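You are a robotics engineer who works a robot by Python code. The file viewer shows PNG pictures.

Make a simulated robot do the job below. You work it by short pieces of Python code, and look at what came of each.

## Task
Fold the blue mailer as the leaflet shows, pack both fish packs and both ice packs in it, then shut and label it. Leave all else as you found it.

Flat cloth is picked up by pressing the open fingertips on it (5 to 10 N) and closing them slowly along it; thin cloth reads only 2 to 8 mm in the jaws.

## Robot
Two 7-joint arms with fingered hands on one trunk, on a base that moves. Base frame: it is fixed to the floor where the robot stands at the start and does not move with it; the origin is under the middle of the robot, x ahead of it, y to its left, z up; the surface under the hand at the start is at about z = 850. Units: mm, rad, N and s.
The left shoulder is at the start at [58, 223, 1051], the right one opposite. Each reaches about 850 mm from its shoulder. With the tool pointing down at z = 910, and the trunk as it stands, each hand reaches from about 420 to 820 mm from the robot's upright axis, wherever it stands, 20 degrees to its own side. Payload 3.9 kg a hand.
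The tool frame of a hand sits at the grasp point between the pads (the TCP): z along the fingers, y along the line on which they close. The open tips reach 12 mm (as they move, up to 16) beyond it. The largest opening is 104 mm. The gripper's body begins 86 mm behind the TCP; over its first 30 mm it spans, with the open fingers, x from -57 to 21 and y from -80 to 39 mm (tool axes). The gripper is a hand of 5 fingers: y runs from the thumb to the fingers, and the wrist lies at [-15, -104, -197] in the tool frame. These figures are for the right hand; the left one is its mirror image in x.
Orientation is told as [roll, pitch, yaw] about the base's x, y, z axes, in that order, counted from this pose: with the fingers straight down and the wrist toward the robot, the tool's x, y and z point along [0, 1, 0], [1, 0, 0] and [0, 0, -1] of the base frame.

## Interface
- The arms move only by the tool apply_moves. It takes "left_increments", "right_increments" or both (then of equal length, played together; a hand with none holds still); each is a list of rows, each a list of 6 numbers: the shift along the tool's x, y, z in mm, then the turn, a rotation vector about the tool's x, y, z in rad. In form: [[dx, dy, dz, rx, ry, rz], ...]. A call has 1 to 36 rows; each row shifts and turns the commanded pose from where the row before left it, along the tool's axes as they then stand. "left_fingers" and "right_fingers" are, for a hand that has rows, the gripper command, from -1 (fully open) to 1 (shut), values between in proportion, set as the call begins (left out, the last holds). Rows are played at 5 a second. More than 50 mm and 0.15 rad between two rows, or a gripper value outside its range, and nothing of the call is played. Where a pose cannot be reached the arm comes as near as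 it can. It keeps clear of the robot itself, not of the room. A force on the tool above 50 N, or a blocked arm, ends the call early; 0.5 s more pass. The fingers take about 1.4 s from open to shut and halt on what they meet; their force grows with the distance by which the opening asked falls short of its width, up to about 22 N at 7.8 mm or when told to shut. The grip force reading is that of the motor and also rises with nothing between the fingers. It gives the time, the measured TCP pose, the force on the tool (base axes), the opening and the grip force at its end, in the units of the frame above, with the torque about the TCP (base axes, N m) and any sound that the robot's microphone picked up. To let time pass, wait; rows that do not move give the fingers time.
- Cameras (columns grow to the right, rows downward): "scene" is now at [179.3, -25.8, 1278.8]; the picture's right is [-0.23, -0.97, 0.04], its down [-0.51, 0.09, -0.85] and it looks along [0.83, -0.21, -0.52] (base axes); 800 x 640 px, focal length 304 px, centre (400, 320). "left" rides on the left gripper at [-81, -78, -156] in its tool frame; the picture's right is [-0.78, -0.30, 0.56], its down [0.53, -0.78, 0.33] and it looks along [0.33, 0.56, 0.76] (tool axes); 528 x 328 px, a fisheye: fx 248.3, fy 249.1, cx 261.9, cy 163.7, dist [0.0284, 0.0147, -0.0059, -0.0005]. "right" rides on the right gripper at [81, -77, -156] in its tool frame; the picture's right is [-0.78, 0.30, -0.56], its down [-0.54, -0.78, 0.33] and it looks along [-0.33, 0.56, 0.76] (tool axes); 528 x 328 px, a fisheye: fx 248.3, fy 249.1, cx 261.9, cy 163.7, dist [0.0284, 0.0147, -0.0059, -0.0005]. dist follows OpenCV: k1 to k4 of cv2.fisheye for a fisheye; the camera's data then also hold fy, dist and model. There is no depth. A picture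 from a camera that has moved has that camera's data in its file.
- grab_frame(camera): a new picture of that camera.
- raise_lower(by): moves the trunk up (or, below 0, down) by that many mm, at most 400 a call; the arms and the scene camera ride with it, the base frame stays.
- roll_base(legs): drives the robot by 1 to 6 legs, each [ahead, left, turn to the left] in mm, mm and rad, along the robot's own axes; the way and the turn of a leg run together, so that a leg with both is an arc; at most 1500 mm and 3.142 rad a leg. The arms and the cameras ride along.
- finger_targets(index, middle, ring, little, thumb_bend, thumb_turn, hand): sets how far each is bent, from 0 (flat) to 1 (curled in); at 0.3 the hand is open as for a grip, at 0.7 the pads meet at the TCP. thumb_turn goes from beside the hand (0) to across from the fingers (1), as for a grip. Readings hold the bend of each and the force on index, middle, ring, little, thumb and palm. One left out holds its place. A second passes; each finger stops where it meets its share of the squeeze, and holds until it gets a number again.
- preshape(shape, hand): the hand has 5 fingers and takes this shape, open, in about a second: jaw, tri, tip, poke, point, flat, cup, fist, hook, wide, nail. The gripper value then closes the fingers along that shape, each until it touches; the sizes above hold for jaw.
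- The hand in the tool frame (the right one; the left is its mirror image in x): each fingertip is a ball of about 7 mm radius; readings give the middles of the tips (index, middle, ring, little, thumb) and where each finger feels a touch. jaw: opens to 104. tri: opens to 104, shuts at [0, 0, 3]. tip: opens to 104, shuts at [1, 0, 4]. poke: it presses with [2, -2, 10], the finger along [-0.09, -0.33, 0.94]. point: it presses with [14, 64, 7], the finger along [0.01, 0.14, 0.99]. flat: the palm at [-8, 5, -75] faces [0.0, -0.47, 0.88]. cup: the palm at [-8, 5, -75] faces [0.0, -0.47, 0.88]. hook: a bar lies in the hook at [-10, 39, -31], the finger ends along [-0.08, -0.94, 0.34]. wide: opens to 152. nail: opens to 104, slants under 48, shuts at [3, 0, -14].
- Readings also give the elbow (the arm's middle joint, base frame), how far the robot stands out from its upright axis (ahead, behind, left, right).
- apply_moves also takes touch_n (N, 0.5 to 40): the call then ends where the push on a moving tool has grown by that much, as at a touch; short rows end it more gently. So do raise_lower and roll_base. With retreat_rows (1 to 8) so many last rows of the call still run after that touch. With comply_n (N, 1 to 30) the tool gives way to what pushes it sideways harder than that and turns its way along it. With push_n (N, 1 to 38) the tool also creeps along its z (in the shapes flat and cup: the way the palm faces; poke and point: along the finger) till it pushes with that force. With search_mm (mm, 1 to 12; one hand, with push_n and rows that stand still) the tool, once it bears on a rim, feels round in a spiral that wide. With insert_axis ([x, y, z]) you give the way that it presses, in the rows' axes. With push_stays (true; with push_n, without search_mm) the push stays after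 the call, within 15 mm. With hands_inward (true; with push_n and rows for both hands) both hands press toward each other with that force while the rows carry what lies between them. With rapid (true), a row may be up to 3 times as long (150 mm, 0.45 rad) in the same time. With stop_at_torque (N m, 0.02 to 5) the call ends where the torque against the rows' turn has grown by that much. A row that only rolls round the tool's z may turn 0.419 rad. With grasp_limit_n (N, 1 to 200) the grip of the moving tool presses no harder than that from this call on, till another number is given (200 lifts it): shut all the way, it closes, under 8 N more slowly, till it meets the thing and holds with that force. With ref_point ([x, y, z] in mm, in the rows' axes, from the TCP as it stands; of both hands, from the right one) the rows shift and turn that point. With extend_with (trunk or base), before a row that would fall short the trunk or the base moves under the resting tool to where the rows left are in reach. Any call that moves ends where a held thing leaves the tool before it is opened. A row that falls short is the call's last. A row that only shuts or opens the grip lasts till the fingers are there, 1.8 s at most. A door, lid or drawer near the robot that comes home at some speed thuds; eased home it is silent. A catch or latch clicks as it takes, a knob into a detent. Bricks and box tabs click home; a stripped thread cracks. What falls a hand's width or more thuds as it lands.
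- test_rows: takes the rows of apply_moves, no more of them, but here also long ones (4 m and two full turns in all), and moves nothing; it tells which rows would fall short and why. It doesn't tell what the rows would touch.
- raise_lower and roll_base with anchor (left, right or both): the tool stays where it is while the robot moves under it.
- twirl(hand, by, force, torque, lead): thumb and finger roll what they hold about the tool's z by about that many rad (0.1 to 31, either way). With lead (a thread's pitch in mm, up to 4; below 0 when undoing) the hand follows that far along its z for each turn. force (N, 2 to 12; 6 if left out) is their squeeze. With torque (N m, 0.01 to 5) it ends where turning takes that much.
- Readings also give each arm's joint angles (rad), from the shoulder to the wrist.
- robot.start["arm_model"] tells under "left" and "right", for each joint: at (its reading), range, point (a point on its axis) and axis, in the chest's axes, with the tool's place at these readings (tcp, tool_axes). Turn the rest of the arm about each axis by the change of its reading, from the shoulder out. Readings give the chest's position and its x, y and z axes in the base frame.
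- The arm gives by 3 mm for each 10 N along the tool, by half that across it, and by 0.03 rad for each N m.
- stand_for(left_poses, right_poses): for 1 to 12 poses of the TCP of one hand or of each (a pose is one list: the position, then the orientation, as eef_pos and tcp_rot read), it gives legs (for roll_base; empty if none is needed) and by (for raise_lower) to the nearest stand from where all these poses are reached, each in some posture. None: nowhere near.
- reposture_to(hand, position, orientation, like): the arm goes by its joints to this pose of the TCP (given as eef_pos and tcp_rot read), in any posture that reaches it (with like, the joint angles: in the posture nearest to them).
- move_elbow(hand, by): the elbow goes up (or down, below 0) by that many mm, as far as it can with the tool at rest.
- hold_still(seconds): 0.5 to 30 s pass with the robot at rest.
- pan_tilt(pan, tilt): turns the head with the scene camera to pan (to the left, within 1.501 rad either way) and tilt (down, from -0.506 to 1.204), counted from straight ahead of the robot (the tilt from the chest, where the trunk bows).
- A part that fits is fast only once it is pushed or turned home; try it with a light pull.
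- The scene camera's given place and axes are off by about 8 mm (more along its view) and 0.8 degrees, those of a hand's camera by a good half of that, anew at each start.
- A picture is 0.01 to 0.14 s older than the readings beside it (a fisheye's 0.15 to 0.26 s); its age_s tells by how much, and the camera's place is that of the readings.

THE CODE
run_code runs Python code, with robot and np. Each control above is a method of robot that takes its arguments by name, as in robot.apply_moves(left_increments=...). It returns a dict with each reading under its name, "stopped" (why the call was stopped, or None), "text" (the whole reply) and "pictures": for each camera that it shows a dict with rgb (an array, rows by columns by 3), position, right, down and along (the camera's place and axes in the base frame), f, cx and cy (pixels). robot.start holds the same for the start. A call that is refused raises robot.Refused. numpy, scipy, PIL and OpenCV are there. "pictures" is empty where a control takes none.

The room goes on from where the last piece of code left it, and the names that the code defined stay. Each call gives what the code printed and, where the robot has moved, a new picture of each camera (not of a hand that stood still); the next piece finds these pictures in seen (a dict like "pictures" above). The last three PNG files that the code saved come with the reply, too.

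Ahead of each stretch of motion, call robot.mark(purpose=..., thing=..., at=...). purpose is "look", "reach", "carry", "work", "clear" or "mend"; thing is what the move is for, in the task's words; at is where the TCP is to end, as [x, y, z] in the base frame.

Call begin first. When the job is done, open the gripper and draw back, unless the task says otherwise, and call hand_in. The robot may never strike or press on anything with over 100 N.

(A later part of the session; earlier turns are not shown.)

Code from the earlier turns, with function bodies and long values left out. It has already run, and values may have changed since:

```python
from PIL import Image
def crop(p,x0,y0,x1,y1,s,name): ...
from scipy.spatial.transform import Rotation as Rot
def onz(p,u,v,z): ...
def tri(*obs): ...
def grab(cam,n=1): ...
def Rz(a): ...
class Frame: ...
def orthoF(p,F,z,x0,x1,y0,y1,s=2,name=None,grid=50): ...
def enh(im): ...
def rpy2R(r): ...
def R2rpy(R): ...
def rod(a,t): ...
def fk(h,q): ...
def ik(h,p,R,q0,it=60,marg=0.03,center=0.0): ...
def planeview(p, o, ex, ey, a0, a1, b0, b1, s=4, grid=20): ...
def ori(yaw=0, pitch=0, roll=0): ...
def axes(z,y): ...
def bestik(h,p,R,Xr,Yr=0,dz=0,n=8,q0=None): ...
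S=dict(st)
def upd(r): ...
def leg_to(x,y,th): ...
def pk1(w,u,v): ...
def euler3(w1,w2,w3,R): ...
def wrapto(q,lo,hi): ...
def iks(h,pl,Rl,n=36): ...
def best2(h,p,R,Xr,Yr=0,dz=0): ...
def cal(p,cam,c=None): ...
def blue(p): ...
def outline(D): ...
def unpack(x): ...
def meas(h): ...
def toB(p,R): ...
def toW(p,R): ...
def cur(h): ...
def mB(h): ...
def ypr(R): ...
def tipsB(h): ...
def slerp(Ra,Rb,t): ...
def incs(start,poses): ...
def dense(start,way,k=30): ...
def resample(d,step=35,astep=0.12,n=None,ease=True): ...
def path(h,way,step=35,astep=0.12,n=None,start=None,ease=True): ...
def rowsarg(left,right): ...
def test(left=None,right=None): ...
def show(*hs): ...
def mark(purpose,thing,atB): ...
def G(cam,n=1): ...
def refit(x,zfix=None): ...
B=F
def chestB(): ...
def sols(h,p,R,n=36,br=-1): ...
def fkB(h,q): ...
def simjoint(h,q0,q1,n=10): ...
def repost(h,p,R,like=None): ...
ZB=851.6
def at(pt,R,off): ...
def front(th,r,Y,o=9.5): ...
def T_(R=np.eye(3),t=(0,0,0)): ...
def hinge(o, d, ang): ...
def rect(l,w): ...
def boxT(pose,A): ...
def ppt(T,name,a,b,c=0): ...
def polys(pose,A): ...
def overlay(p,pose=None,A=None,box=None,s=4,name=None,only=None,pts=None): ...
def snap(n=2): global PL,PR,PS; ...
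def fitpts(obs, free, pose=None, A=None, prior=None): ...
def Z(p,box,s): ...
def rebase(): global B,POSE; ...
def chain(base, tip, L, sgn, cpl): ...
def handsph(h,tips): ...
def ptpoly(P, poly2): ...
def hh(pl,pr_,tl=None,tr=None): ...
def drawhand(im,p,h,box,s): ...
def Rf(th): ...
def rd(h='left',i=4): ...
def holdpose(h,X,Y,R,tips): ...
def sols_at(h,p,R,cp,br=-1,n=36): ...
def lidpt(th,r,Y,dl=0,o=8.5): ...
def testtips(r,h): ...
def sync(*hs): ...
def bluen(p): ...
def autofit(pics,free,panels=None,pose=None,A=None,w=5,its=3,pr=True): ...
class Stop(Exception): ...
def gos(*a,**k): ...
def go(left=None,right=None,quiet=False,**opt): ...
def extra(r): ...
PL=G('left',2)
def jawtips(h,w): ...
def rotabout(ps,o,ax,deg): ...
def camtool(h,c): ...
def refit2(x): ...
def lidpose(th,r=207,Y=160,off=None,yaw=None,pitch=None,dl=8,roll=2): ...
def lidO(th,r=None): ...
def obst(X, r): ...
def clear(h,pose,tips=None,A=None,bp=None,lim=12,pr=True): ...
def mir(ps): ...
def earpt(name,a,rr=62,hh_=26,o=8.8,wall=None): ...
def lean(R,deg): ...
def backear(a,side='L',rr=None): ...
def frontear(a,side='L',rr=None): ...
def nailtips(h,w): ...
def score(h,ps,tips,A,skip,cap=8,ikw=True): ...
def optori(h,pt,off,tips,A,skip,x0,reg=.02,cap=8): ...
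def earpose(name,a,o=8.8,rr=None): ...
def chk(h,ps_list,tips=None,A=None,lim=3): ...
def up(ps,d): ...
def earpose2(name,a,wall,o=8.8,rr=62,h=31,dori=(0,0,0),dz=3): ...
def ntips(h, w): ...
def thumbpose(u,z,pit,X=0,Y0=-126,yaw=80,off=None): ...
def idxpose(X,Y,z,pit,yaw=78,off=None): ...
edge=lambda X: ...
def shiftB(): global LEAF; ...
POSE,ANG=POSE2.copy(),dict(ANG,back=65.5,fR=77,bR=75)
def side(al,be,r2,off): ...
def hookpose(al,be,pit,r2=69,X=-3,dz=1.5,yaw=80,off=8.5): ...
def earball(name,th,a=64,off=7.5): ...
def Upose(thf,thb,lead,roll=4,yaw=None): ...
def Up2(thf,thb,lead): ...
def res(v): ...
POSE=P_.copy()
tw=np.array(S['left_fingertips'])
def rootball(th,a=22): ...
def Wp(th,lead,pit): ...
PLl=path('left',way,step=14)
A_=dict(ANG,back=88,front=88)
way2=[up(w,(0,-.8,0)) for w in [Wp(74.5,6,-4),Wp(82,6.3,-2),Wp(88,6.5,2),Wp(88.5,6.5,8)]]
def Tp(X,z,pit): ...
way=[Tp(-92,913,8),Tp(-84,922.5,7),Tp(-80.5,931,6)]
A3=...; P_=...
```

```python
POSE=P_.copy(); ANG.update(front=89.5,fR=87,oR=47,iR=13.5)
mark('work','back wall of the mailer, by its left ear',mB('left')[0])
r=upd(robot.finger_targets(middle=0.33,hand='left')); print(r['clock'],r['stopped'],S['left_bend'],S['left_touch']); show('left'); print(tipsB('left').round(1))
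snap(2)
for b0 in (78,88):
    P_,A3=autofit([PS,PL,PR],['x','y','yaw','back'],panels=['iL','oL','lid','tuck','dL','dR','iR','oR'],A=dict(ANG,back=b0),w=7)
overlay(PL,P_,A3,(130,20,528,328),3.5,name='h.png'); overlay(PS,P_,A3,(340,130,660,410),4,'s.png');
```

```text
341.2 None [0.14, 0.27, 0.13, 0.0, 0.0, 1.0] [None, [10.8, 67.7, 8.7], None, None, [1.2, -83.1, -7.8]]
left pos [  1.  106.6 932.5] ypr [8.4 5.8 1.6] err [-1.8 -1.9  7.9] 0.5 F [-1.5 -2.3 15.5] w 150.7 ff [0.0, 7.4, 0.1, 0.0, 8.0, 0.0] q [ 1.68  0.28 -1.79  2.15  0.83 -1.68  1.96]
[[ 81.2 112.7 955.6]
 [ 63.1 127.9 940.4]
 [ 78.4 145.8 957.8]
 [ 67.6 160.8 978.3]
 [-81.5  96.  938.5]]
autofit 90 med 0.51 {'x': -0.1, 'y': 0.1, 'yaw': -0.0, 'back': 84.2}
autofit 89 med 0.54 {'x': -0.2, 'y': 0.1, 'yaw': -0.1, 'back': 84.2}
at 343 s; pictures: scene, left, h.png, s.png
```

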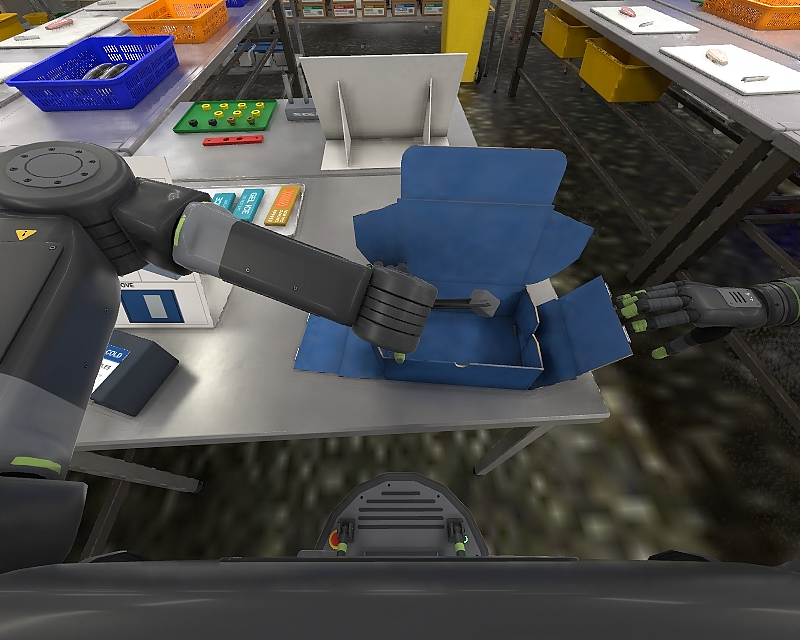

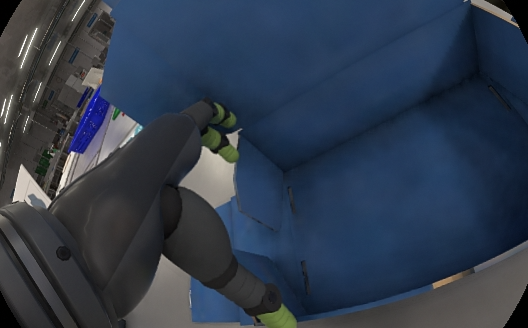

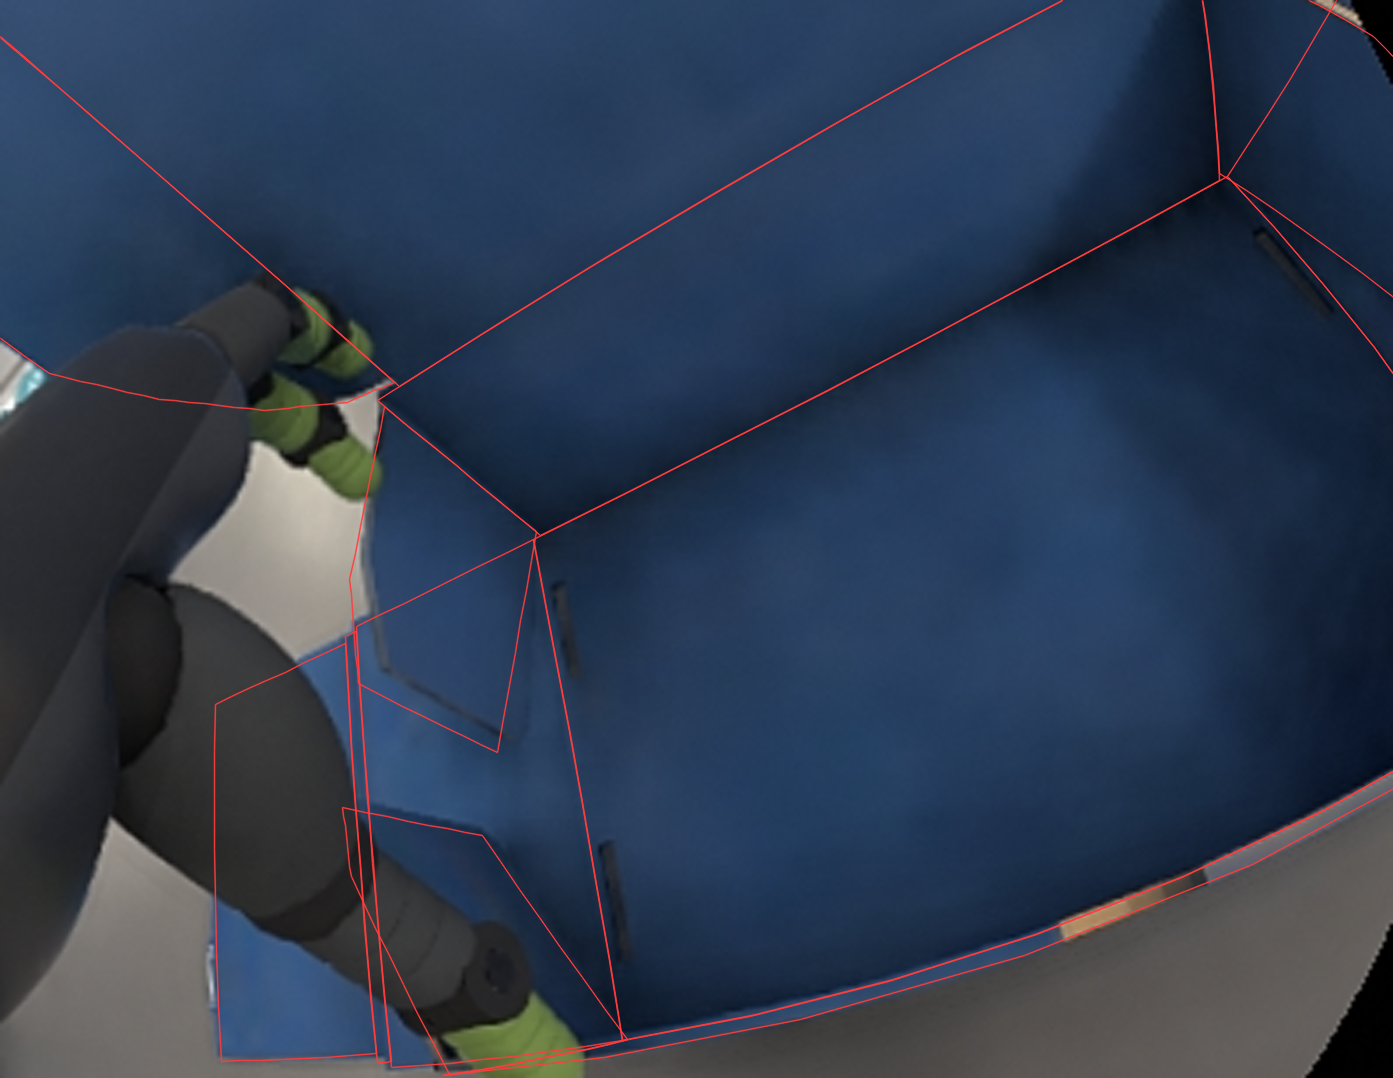

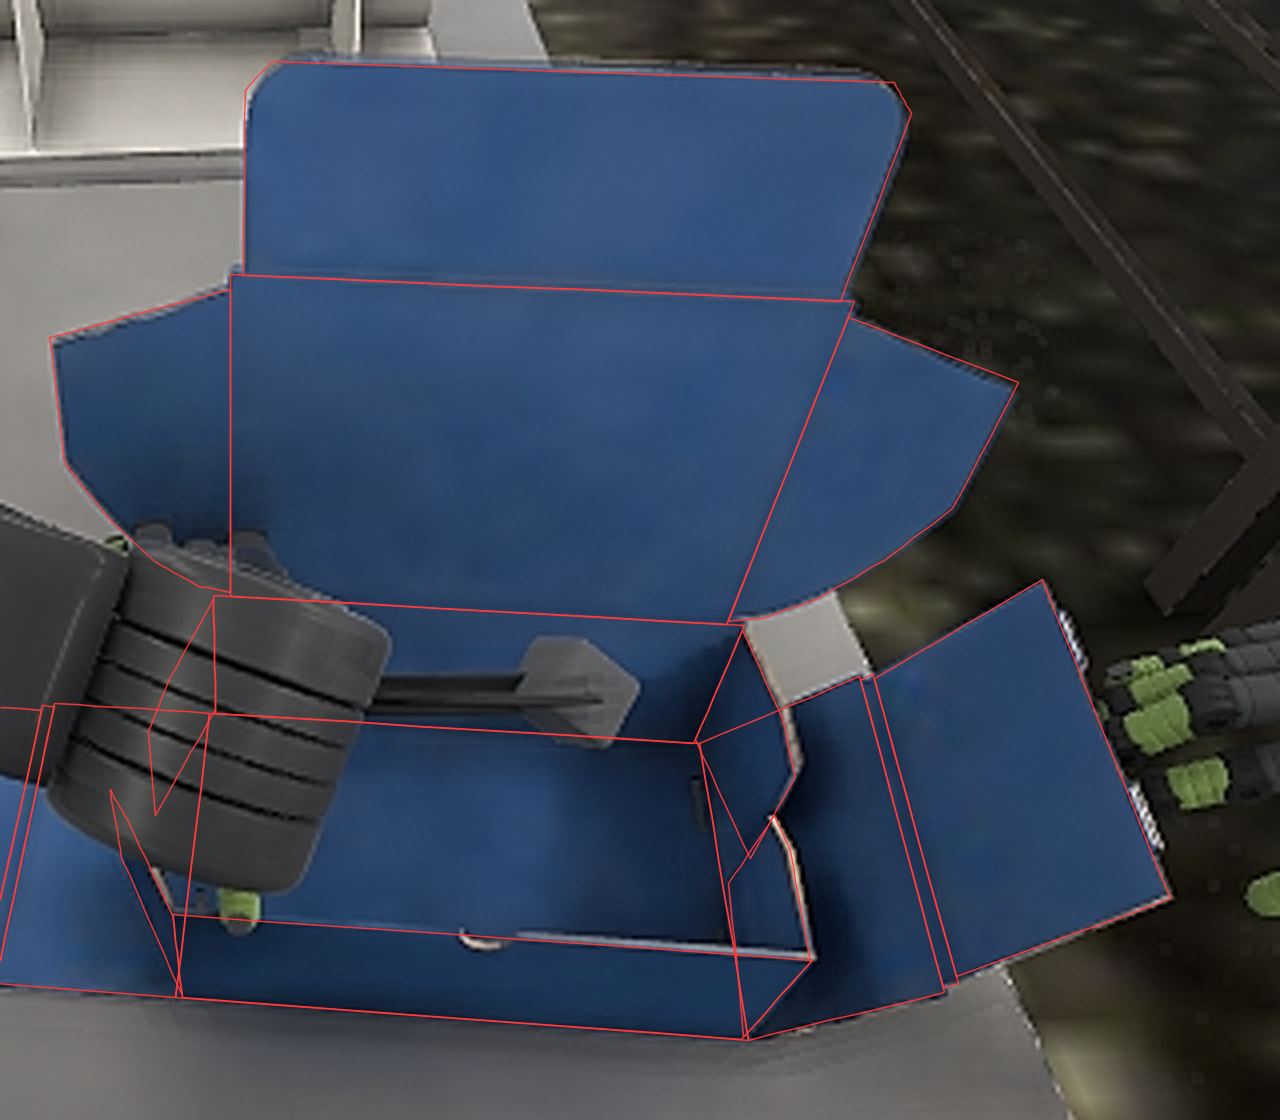

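```python
POSE=P_.copy(); ANG.update(back=86,front=88.5,bR=86,fR=87,bL=80); rebase()
t62=jawtips('right',62); t62[:3,2]=[4,4,1]; FP=(t62[0]+t62[1])/2
def rollpose(al,be,r2,pit,off=8.3,X=-4,tips=None,dz=0.5):
    u,z=side(al,be,r2,off); R=Rot.from_euler('x',np.radians(pit)).as_matrix()@ori(88,0,0); f=FP if tips is None else (tips[0]+tips[1])/2
    return at((X,-126-u,z+dz),R,f)
PH1=[(47,13.5,66,42,24),(47,13.5,66,42,11),(62,25,66,38,9),(76,42,64,32,8.3),(85,62,62,25,8.3),(88,80,61,21,8.3),(89,95,61,20,8.3),(89,110,61,20,8.3),(89,125,62,19,8.3)]
for al,be,r2,pit,off in PH1:
    ps=rollpose(al,be,r2,pit,off); W=t62@ps[1].T+ps[0]
    print(al,be,'fing',W[1].round(),'thumb',W[4].round(),round(sols('right',*ps)[0][0],2),hh(mB('left'),ps,None,t62),end=' '); clear('right',ps,t62,dict(ANG,oR=al,iR=be),lim=7)
print(cur('right')[0],ypr(cur('right')[1]))
```

```text
B [ 584.56 -356.6     0.  ] -25.082980038080237
47 13.5 fing [   4. -239.  961.] thumb [  -9. -297.  911.] 0.36 (235, 'camera', 'index2')    right iR/middle2:6, iR/middle3:6
47 13.5 fing [   4. -228.  968.] thumb [  -9. -286.  918.] 0.36 (223, 'camera', 'index2')    right iR/middle2:-6, iR/middle3:-6, iR/index2:-5, iR/index3:-5, iR/ring2:-3, iR/ring3:-3
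62 25 fing [   4. -179.  995.] thumb [  -9. -240.  949.] 0.46 (169, 'camera', 'index2')    right iR/middle2:-1, iR/middle3:-1, iR/index3:-0, iR/index2:0, iR/ring3:1, iR/ring2:3
76 42 fing [   4. -123.  997.] thumb [  -9. -188.  958.] 0.62 (117, 'camera', 'index1')    right iR/index3:-0, iR/middle3:-0, iR/ring3:2, iR/middle2:5, iR/index2:6
85 62 fing [  4. -83. 979.] thumb [  -9. -153.  948.] 0.59 (92, 'camera', 'index1')    right iR/index3:-0, iR/middle3:-0, iR/ring3:3
88 80 fing [  4. -68. 958.] thumb [  -9. -140.  933.] 0.56 (91, 'camera', 'index1')    right iR/middle3:-0, iR/index3:-0, oR/thumb3:1, sR/thumb3:1, iR/ring3:3, iR/thumb3:5
89 95 fing [  4. -62. 941.] thumb [  -9. -134.  916.] 0.56 (96, 'camera', 'index1')    right oR/thumb3:-3, fR/thumb3:-2, iR/middle3:-0, iR/index3:-0, iR/ring3:2
89 110 fing [  4. -62. 925.] thumb [  -9. -135.  900.] 0.57 (106, 'camera', 'palm')    right oR/thumb3:-2, fR/thumb3:-2, iR/middle3:-0, iR/index3:-0, iR/ring3:2
89 125 fing [  4. -66. 908.] thumb [  -9. -139.  885.] 0.59 (118, 'camera', 'palm')    right iR/middle3:-1, iR/index3:-0, iR/ring3:2, fR/thumb3:3, oR/thumb3:3
[ -19.28 -282.84  935.21] [86.91 31.68  3.09]
at 343 s; pictures: none, as the robot has not moved
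```

```python
t65=jawtips('right',65); t65[:3,2]=[4,4,1]
PH1=[(47,13.5,66,44,22),(47,13.5,66,46,11),(62,25,66,41,9),(76,42,64,33,8.3),(85,62,62,25,8.3),(88,80,61,20,8.3),(89,95,61,18,8.3),(89,108,61,18,8.3)]
PRr=path('right',[rollpose(a,b,r,p,o,tips=t65) for a,b,r,p,o in PH1],step=18,astep=.08); n=len(PRr); print(n)
PRr=[cur('right')]+list(PRr)
l1=up(cur('left'),(-3,0,0)); pl=list(path('left',[l1],n=2)); PLl=pl+[l1]*(len(PRr)-2)
r=test(PLl,PRr)
if 'every row is in reach' in r['text']:
    mark('work','right inner wall of the mailer',PRr[-1][0])
    go(PLl,PRr,right_fingers=1-65/52); print(tipsB('right').round(1))
    snap(2); A_=dict(ANG,oR=89,iR=108,fR=90,bR=90)
    overlay(PS,POSE,A_,(400,230,660,410),5,'s.png'); Image.fromarray(np.vstack([overlay(PL,POSE,A_,s=2),overlay(PR,POSE,A_,s=2)])).save('h.png')
```

```text
16
every row is in reach
left fingertips at the last pose, as now bent (base frame): [[706.0, -288.0, 948.0], [692.0, -265.0, 930.0], [716.0, -256.0, 951.0], [712.0, -238.0, 971.0], [551.0, -232.0, 929.0]]
right fingertips at the last pose, as now bent (base frame): [[555.0, -391.0, 933.0], [570.0, -398.0, 933.0], [585.0, -406.0, 935.0], [595.0, -420.0, 953.0], [509.0, -494.0, 898.0]]
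t 348.9 stopped: None
  > left_touch: [[-9.8, 88.8, -9.5], [7.7, 64.4, 9.2], -, -, [2.9, -82.0, -7.0]]
  > right_touch: [[6.1, 35.9, 9.3], [-14.4, 39.6, 12.4], -, -, -]
left pos [ -2.  106.4 932.4] ypr [8.3 5.9 1.7] err [-1.9 -1.9  7.8] 0.3 F [-1.7 -2.5 16.1] w 149.6 ff [0.8, 7.9, 0.0, 0.0, 9.3, 0.1] q [ 1.7   0.27 -1.8   2.16  0.84 -1.68  1.98]
right pos [ -10.2 -101.3  920.8] ypr [88.2 18.1  0.3] err [-2.3 -0.7  2.4] 0.4 F [ 2.  -0.3  1.5] w 64.7 ff [0.3, 1.1, 0.1, 0.0, 0.1, 0.0] q [ 0.56  1.15 -0.58  1.97  2.01 -1.1  -1.01]
[[ -15.3  -63.2  929.4]
 [   2.4  -62.5  929.4]
 [  19.   -63.9  933.7]
 [  32.5  -65.9  944.5]
 [ -11.  -138.6  905.5]]
at 349 s; pictures: scene, right, s.png, h.png
```

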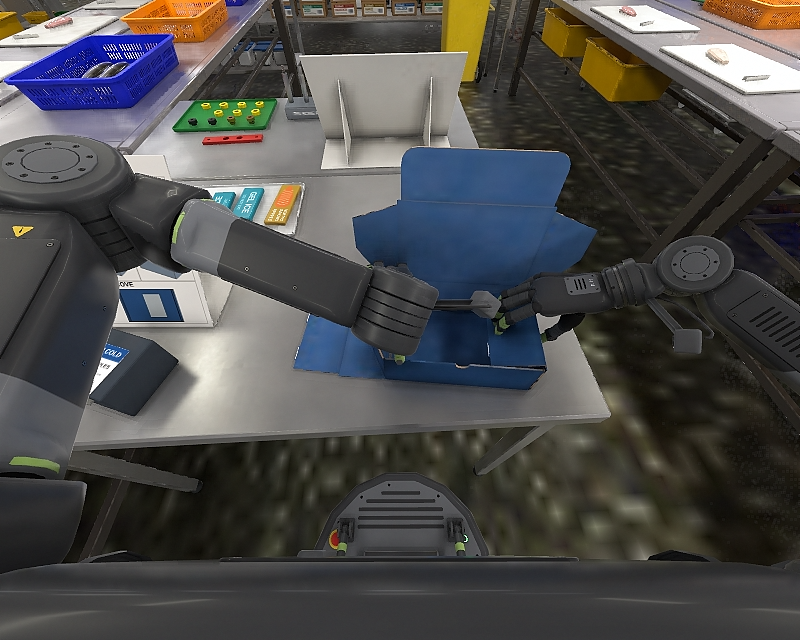

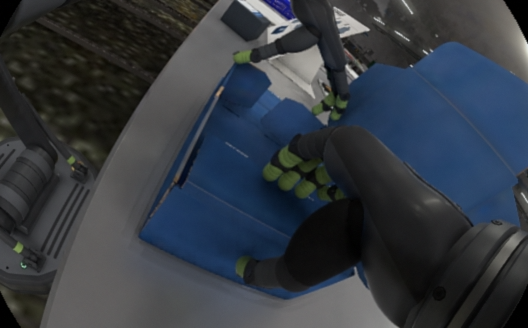

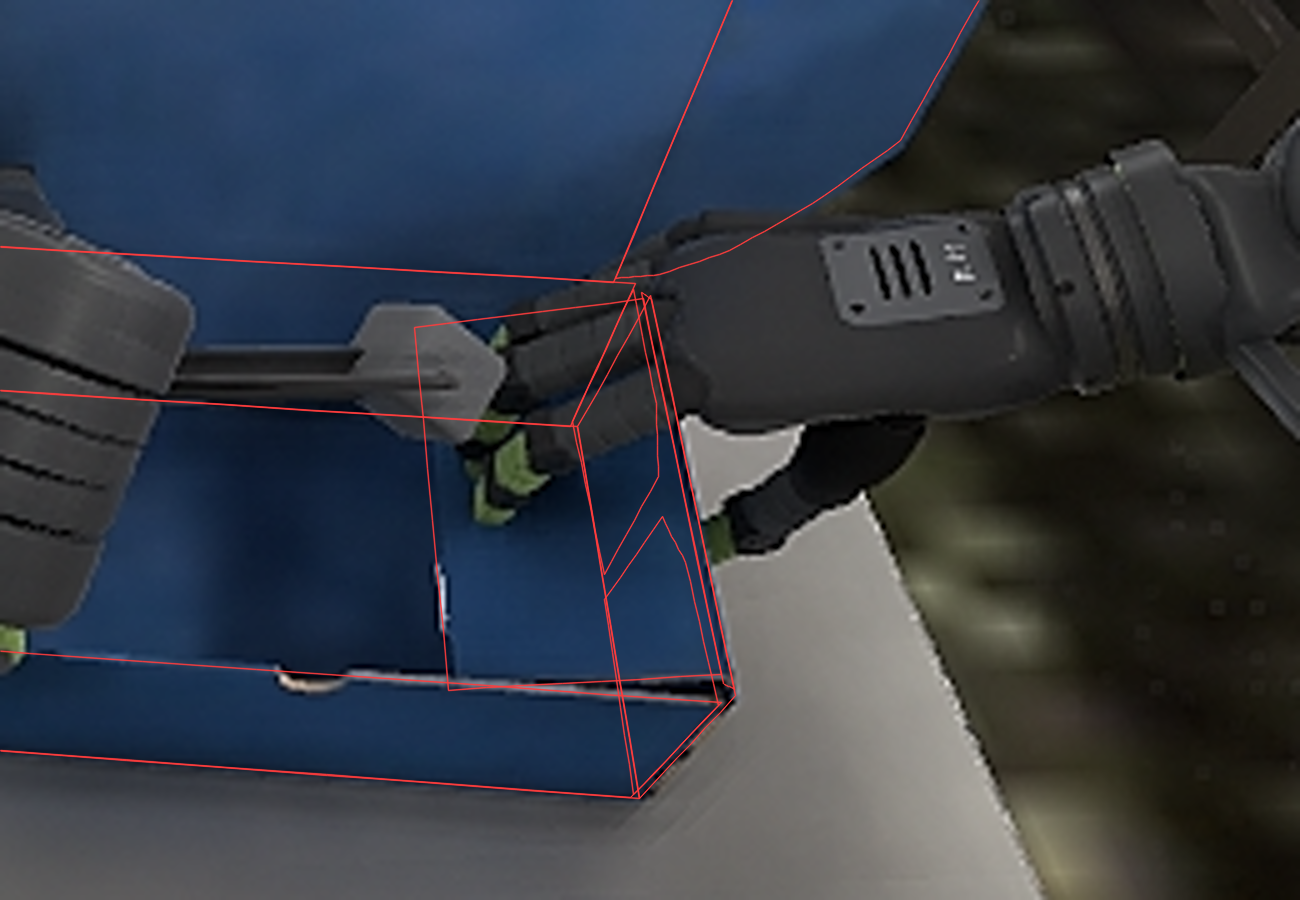

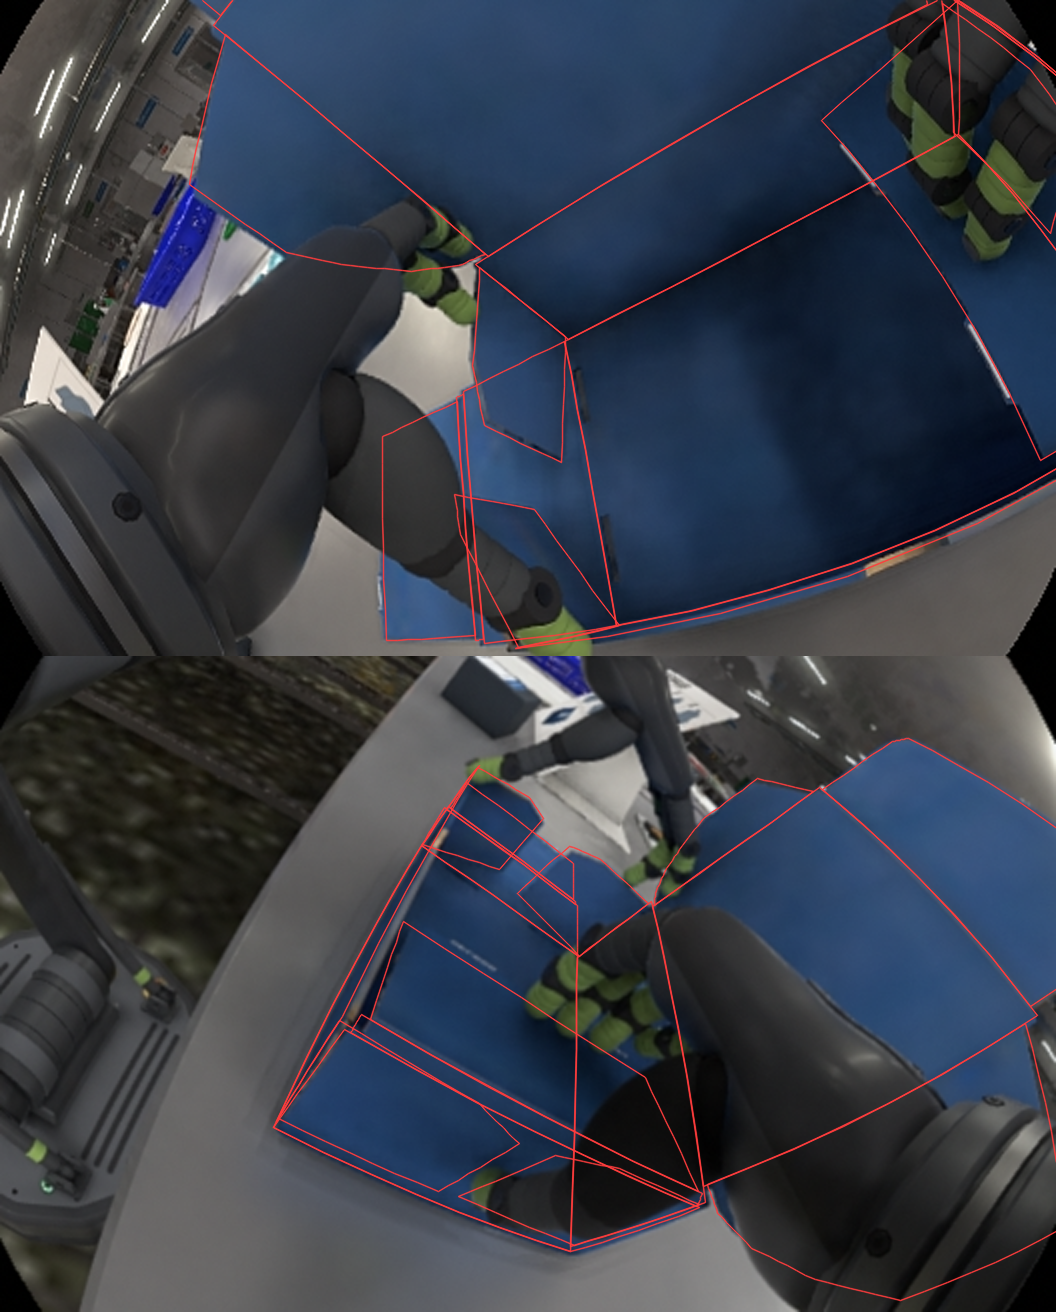

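```python
from scipy.optimize import brentq
def closepose(w,r2,pit,ut=10,al=90):
    t=jawtips('right',w); t[:3,2]=[4,4,1]
    f=lambda be:(-126-(t@rollpose(al,be,r2,pit,tips=t)[1].T+rollpose(al,be,r2,pit,tips=t)[0])[4][1])-ut
    be=brentq(f,106,185); ps=rollpose(al,be,r2,pit,tips=t); W=t@ps[1].T+ps[0]
    print(w,'beta',round(be),'fing',W[1].round(),'thumb',W[4].round(),'tcp',ps[0].round(),end=' '); clear('right',ps,t,dict(ANG,oR=al,iR=be),lim=7); return ps,be
cA,bA=closepose(54,61,17); cB,bB=closepose(32,58,8); cC,bC=closepose(14,55,3)
mark('work','right inner wall of the mailer',cC[0])
go(right=path('right',[cA],n=3,ease=False),right_fingers=1-54/52); print(tipsB('right').round(1)[[0,1,4]])
if abs(S['right_gripper_width']-54)<8 and np.linalg.norm(S['right_wrist_force'])<8:
    go(right=path('right',[cB],n=2,ease=False),right_fingers=1-32/52); print(tipsB('right').round(1)[[0,1,4]])
snap(2); A_=dict(ANG,oR=90,iR=bB,fR=90,bR=90)
overlay(PS,POSE,A_,(400,230,660,410),5,'s.png'); Image.fromarray(np.vstack([overlay(PL,POSE,A_,(264,0,528,164),s=4),overlay(PR,POSE,A_,(100,90,364,328),s=4)])).save('h.png')
```

```text
54 beta 132 fing [  4. -70. 901.] thumb [  -9. -136.  882.] tcp [  -8. -103.  895.]    right fR/thumb3:-1, iR/middle3:-1, iR/index3:-0, oR/thumb3:-0, iR/ring3:1, bR/thumb3:7
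32 beta 157 fing [  4. -90. 884.] thumb [  -8. -136.  879.] tcp [  -7. -113.  885.]    right fR/thumb3:-1, iR/middle3:-1, oR/thumb3:-0, iR/index3:0, iR/ring3:1, iR/little3:5, bR/thumb3:6, oR/thenar:7, sR/thenar:7
14 beta 175 fing [   4. -107.  879.] thumb [  -8. -136.  879.] tcp [  -7. -121.  883.]    right fR/thumb3:-1, iR/middle3:-1, oR/thumb3:-0, iR/ring3:0, iR/index3:0, iR/little3:1, bR/thumb3:5
t 349.9 stopped: None
  > left_touch: [[-8.8, 89.1, -9.9], [8.3, 63.0, 8.8], -, -, [2.9, -82.6, -8.7]]
  > right_touch: [[5.4, 27.8, 6.8], [-10.6, 27.8, 7.7], [-27.7, 26.4, 3.2], -, [-0.1, -26.6, 4.3]]
right pos [  -8.6 -105.6  895.8] ypr [88.1 16.8  0.5] err [-0.9 -2.3  1.1] 0.2 F [-0.4 -2.9  3.9] w 50.5 ff [0.9, 0.2, 0.4, 0.0, 4.5, 0.0] q [ 0.54  1.14 -0.6   1.94  1.97 -1.09 -1.04]
[[ -13.7  -72.2  901.5]
 [   3.5  -72.6  901. ]
 [  -9.1 -136.   883.2]]
t 351.0 stopped: None
  > left_touch: [[-8.8, 89.2, -9.4], [7.0, 63.2, 8.8], -, -, [2.9, -81.8, -7.3]]
  > right_touch: [[4.9, 17.3, 4.6], [-10.9, 18.5, 5.2], -, -, [0.6, -14.3, 2.2]]
right pos [  -8.5 -115.6  887.2] ypr [87.9  7.6  0.2] err [-1.2 -3.   2. ] 0.4 F [ 0.3 -5.1  3.3] w 36.0 ff [2.8, 0.5, 0.0, 0.1, 8.7, 0.0] q [ 0.63  1.13 -0.68  1.97  1.81 -1.14 -0.9 ]
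[[ -13.   -93.3  887.3]
 [   3.6  -92.5  887.4]
 [  -9.3 -135.   883.8]]
at 351 s; pictures: scene, right, s.png, h.png
```

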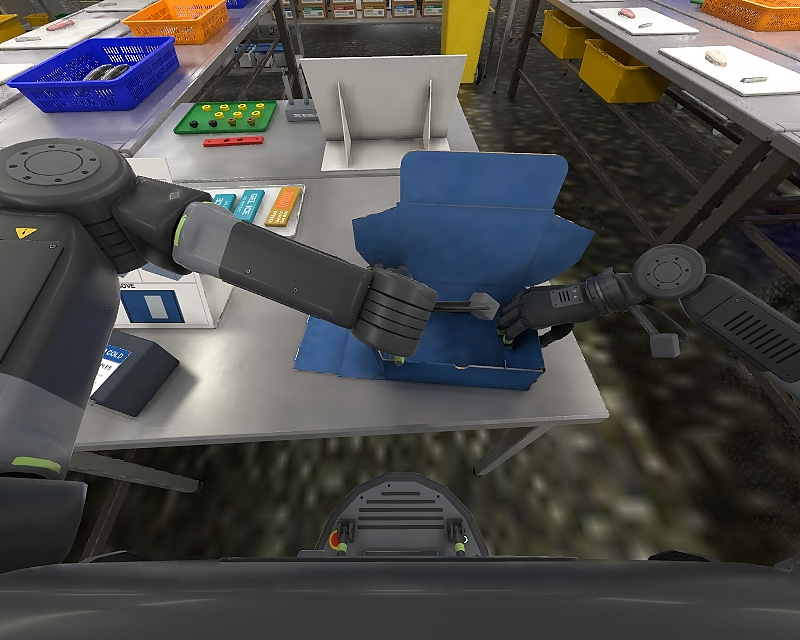

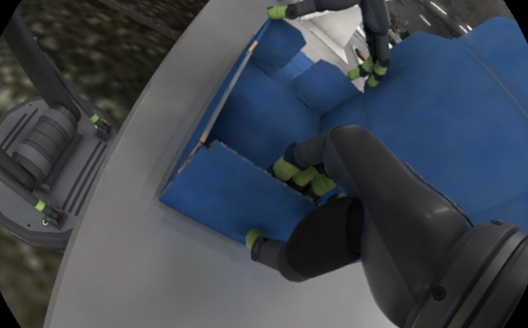

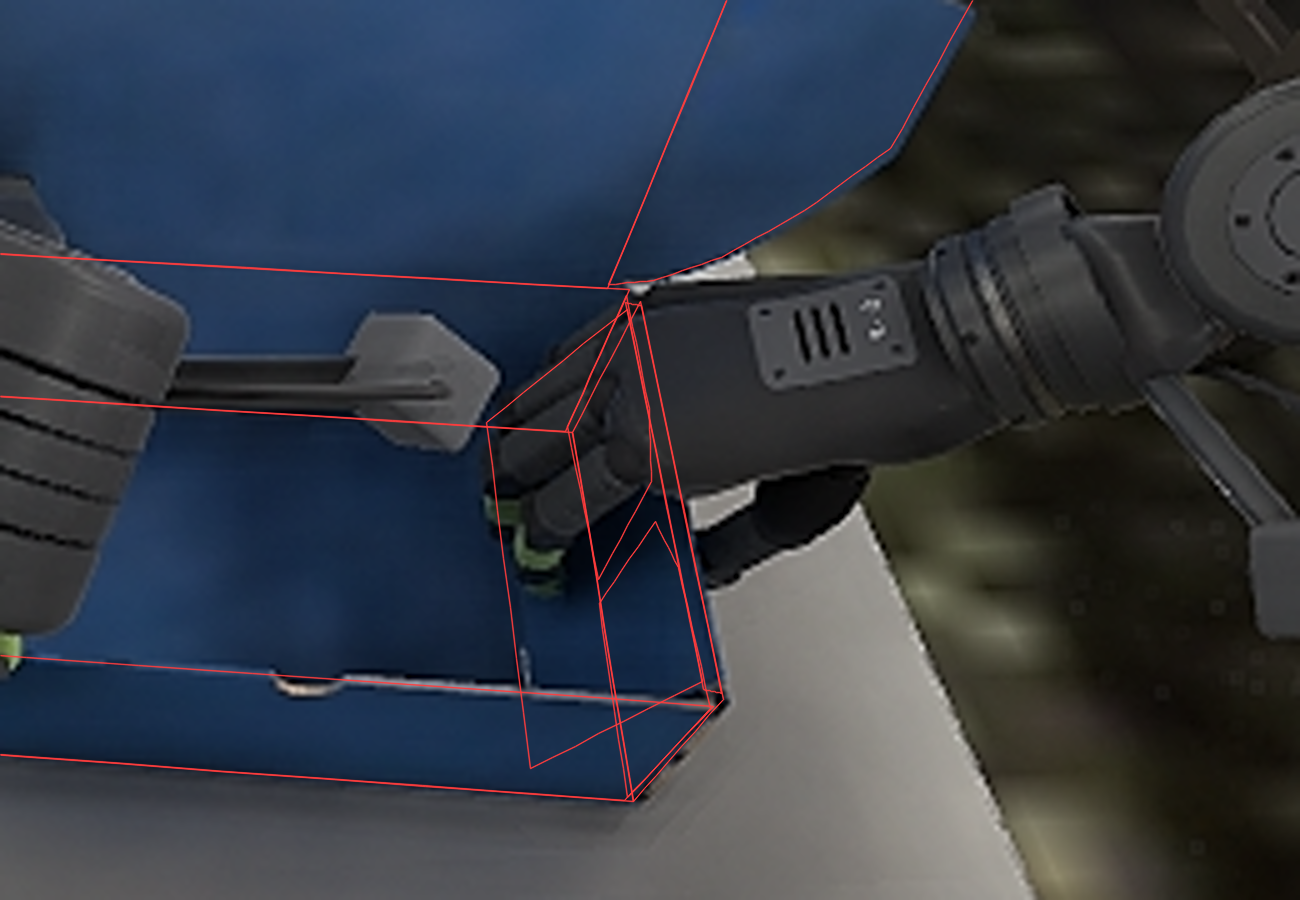

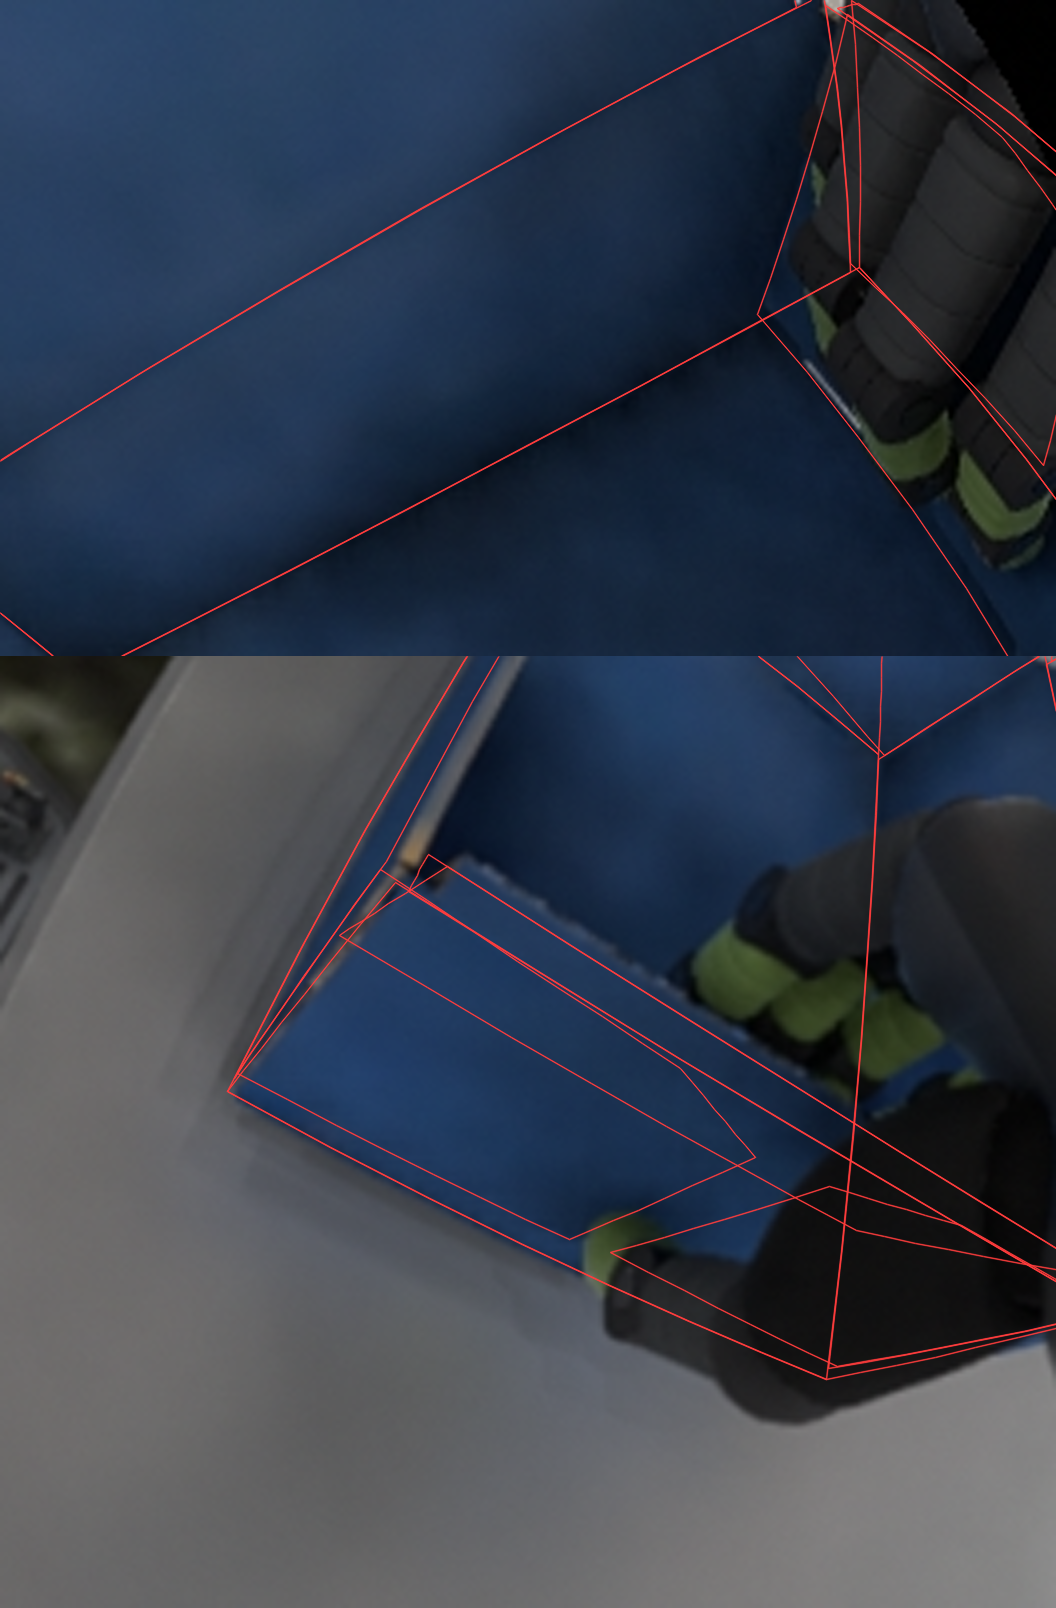

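```python
cD=(np.array([-7,-123.5,885.]),cC[1])
r=go(right=path('right',[cD],n=2,ease=False)+[cD]*2,right_fingers=1); print(r['text'][:0]); print(tipsB('right').round(1)[[0,1,2,4]],S['right_finger_force'])
snap(2); A_=dict(ANG,oR=90,iR=180,fR=90,bR=90)
overlay(PS,POSE,A_,(400,230,660,410),5,'s.png'); Image.fromarray(np.vstack([overlay(PL,POSE,A_,(264,0,528,164),s=4,only=['base']),overlay(PR,POSE,A_,(100,90,364,328),s=4)])).save('h.png')
```

```text
t 353.2 stopped: None
  > left_mean force: [-3.08, -0.88, 17.98]
  > left_touch: [[-9.4, 90.0, -8.7], [8.5, 63.2, 10.2], -, -, [3.7, -81.9, -7.4]]
  > right_mean force: [-0.15, 0.68, 0.05]
  > right_touch: [[4.8, 10.6, 4.0], [-12.6, 11.9, 3.6], [-28.1, 12.8, -0.1], [-43.1, 11.3, -11.8], [0.8, -4.7, 0.4]]
right pos [  -9.2 -125.1  884.9] ypr [88.5  2.6  0.2] err [-2.2 -1.6 -0.1] 0.7 F [-2.  -0.   0.8] w 19.1 ff [8.5, 4.7, 1.3, 1.7, 17.2, 0.0] q [ 0.68  1.12 -0.71  1.98  1.74 -1.21 -0.86]

[[ -13.5 -109.4  883.1]
 [   3.1 -108.   883.1]
 [  19.7 -108.3  886.5]
 [ -10.1 -135.2  883.7]] 21.8
at 353 s; pictures: scene, right, s.png, h.png
```

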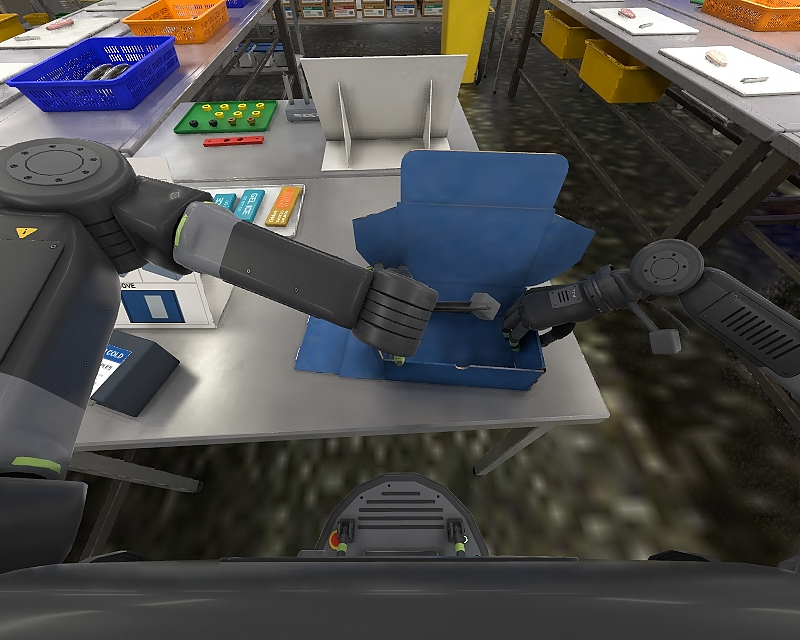

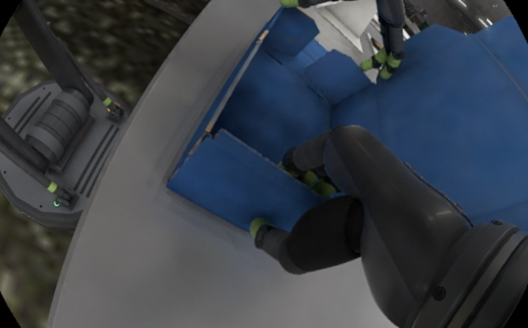

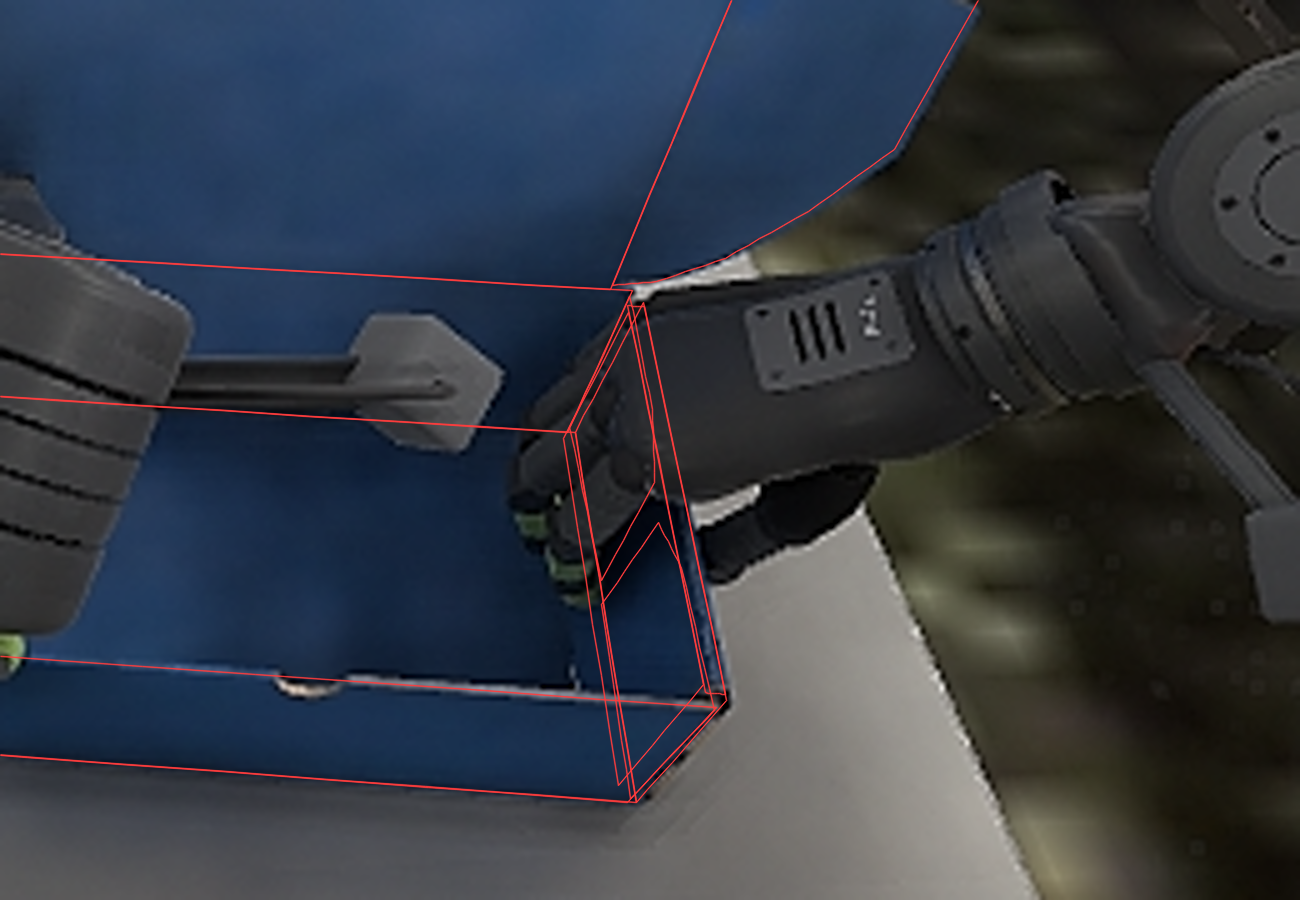

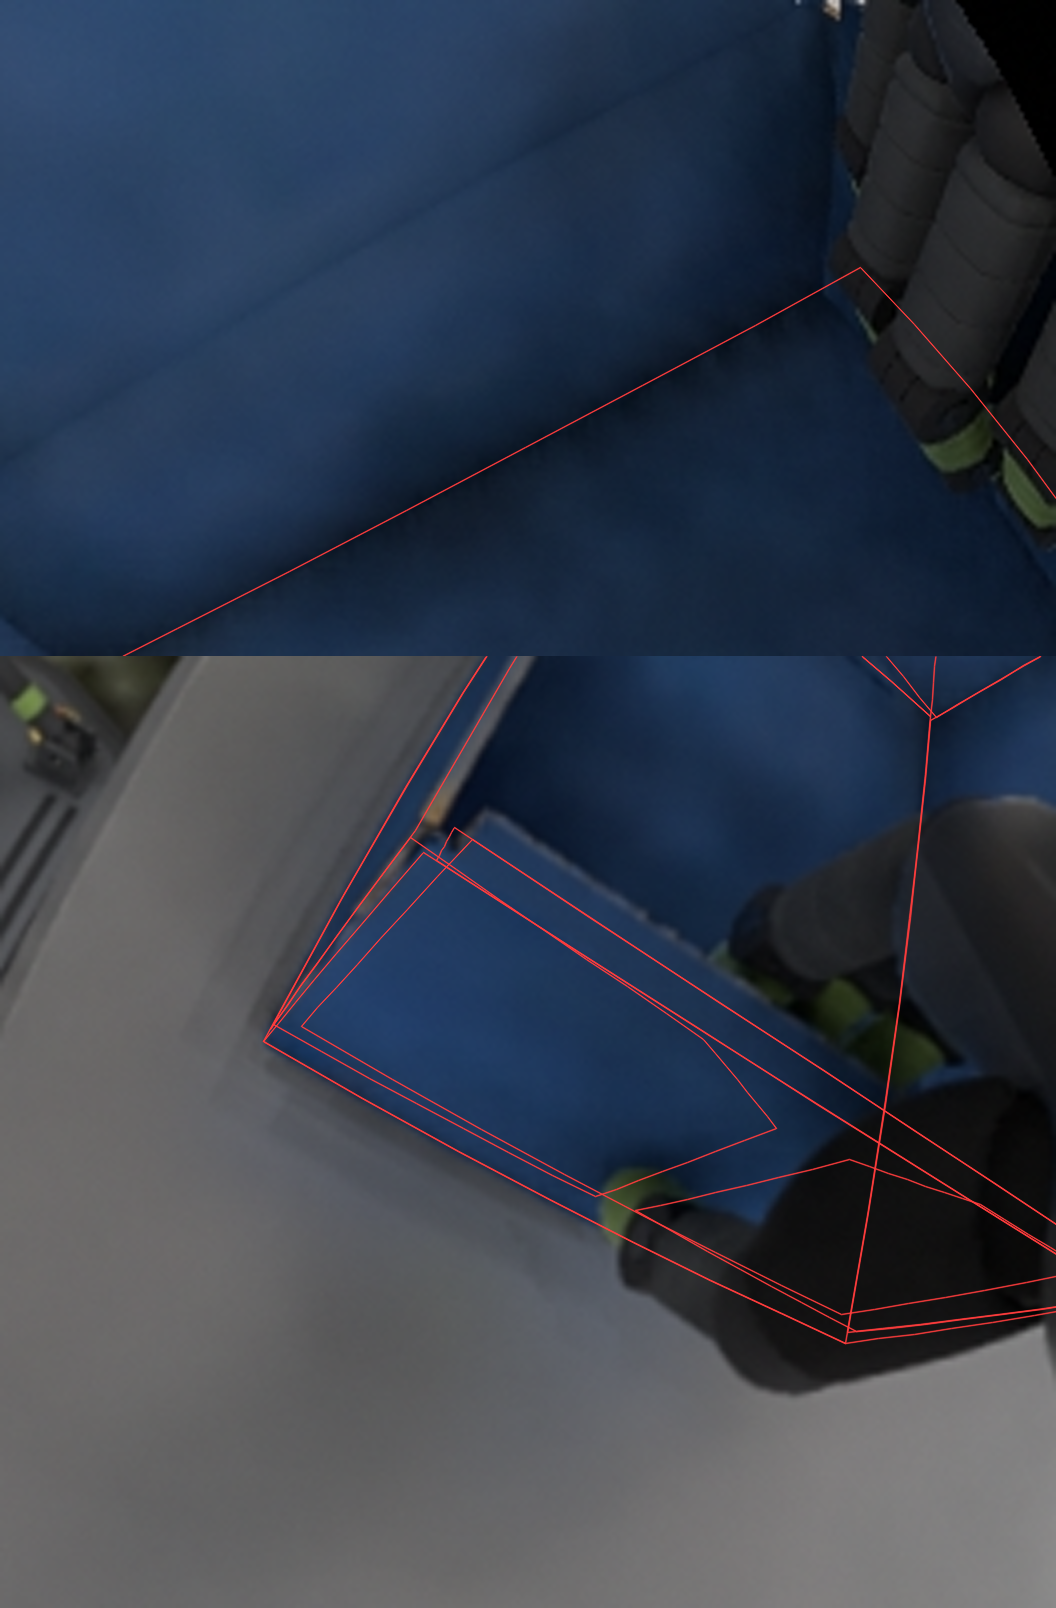

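```python
zl=Z(PL,(264,0),4)
print(B.l(onz(PL,*zl(826,296)[1:],ZB+4)))
c=cur('right'); cE=rotabout(c,c[0]+[0,-10,0],(1,0,0),8)
r=go(right=path('right',[cE],n=3)+[cE],right_fingers=1); print(tipsB('right').round(1)[[0,1,2,4]],S['right_finger_force'])
snap(2); crop(PL,400,0,528,164,7,'h.png'); crop(PS,470,290,580,400,9,'s.png'); crop(PR,160,100,340,260,6,'c.png');
```

```text
[  74.31 -109.45  855.6 ]
t 354.3 stopped: None
  > left_touch: [[-8.4, 89.2, -8.5], [8.2, 62.0, 9.2], -, -, [2.2, -82.1, -7.8]]
  > right_touch: [[5.5, 9.6, 4.1], [-11.2, 10.8, 3.1], [-27.2, 12.1, -1.1], [-43.0, 12.9, -12.4], [1.3, -5.4, 2.0]]
right pos [  -8.3 -124.8  885.8] ypr [88.3 10.4  0.6] err [-1.3 -1.2 -0.6] 0.7 F [-2.9 -1.4  0. ] w 18.4 ff [8.1, 4.4, 1.4, 2.8, 18.8, 0.0] q [ 0.58  1.15 -0.65  1.94  1.89 -1.13 -1.  ]
[[ -13.8 -109.5  886.2]
 [   2.9 -108.4  886.1]
 [  18.5 -109.1  889.9]
 [  -9.8 -133.5  883. ]] 22.3
at 354 s; pictures: scene, right, h.png, s.png, c.png
```

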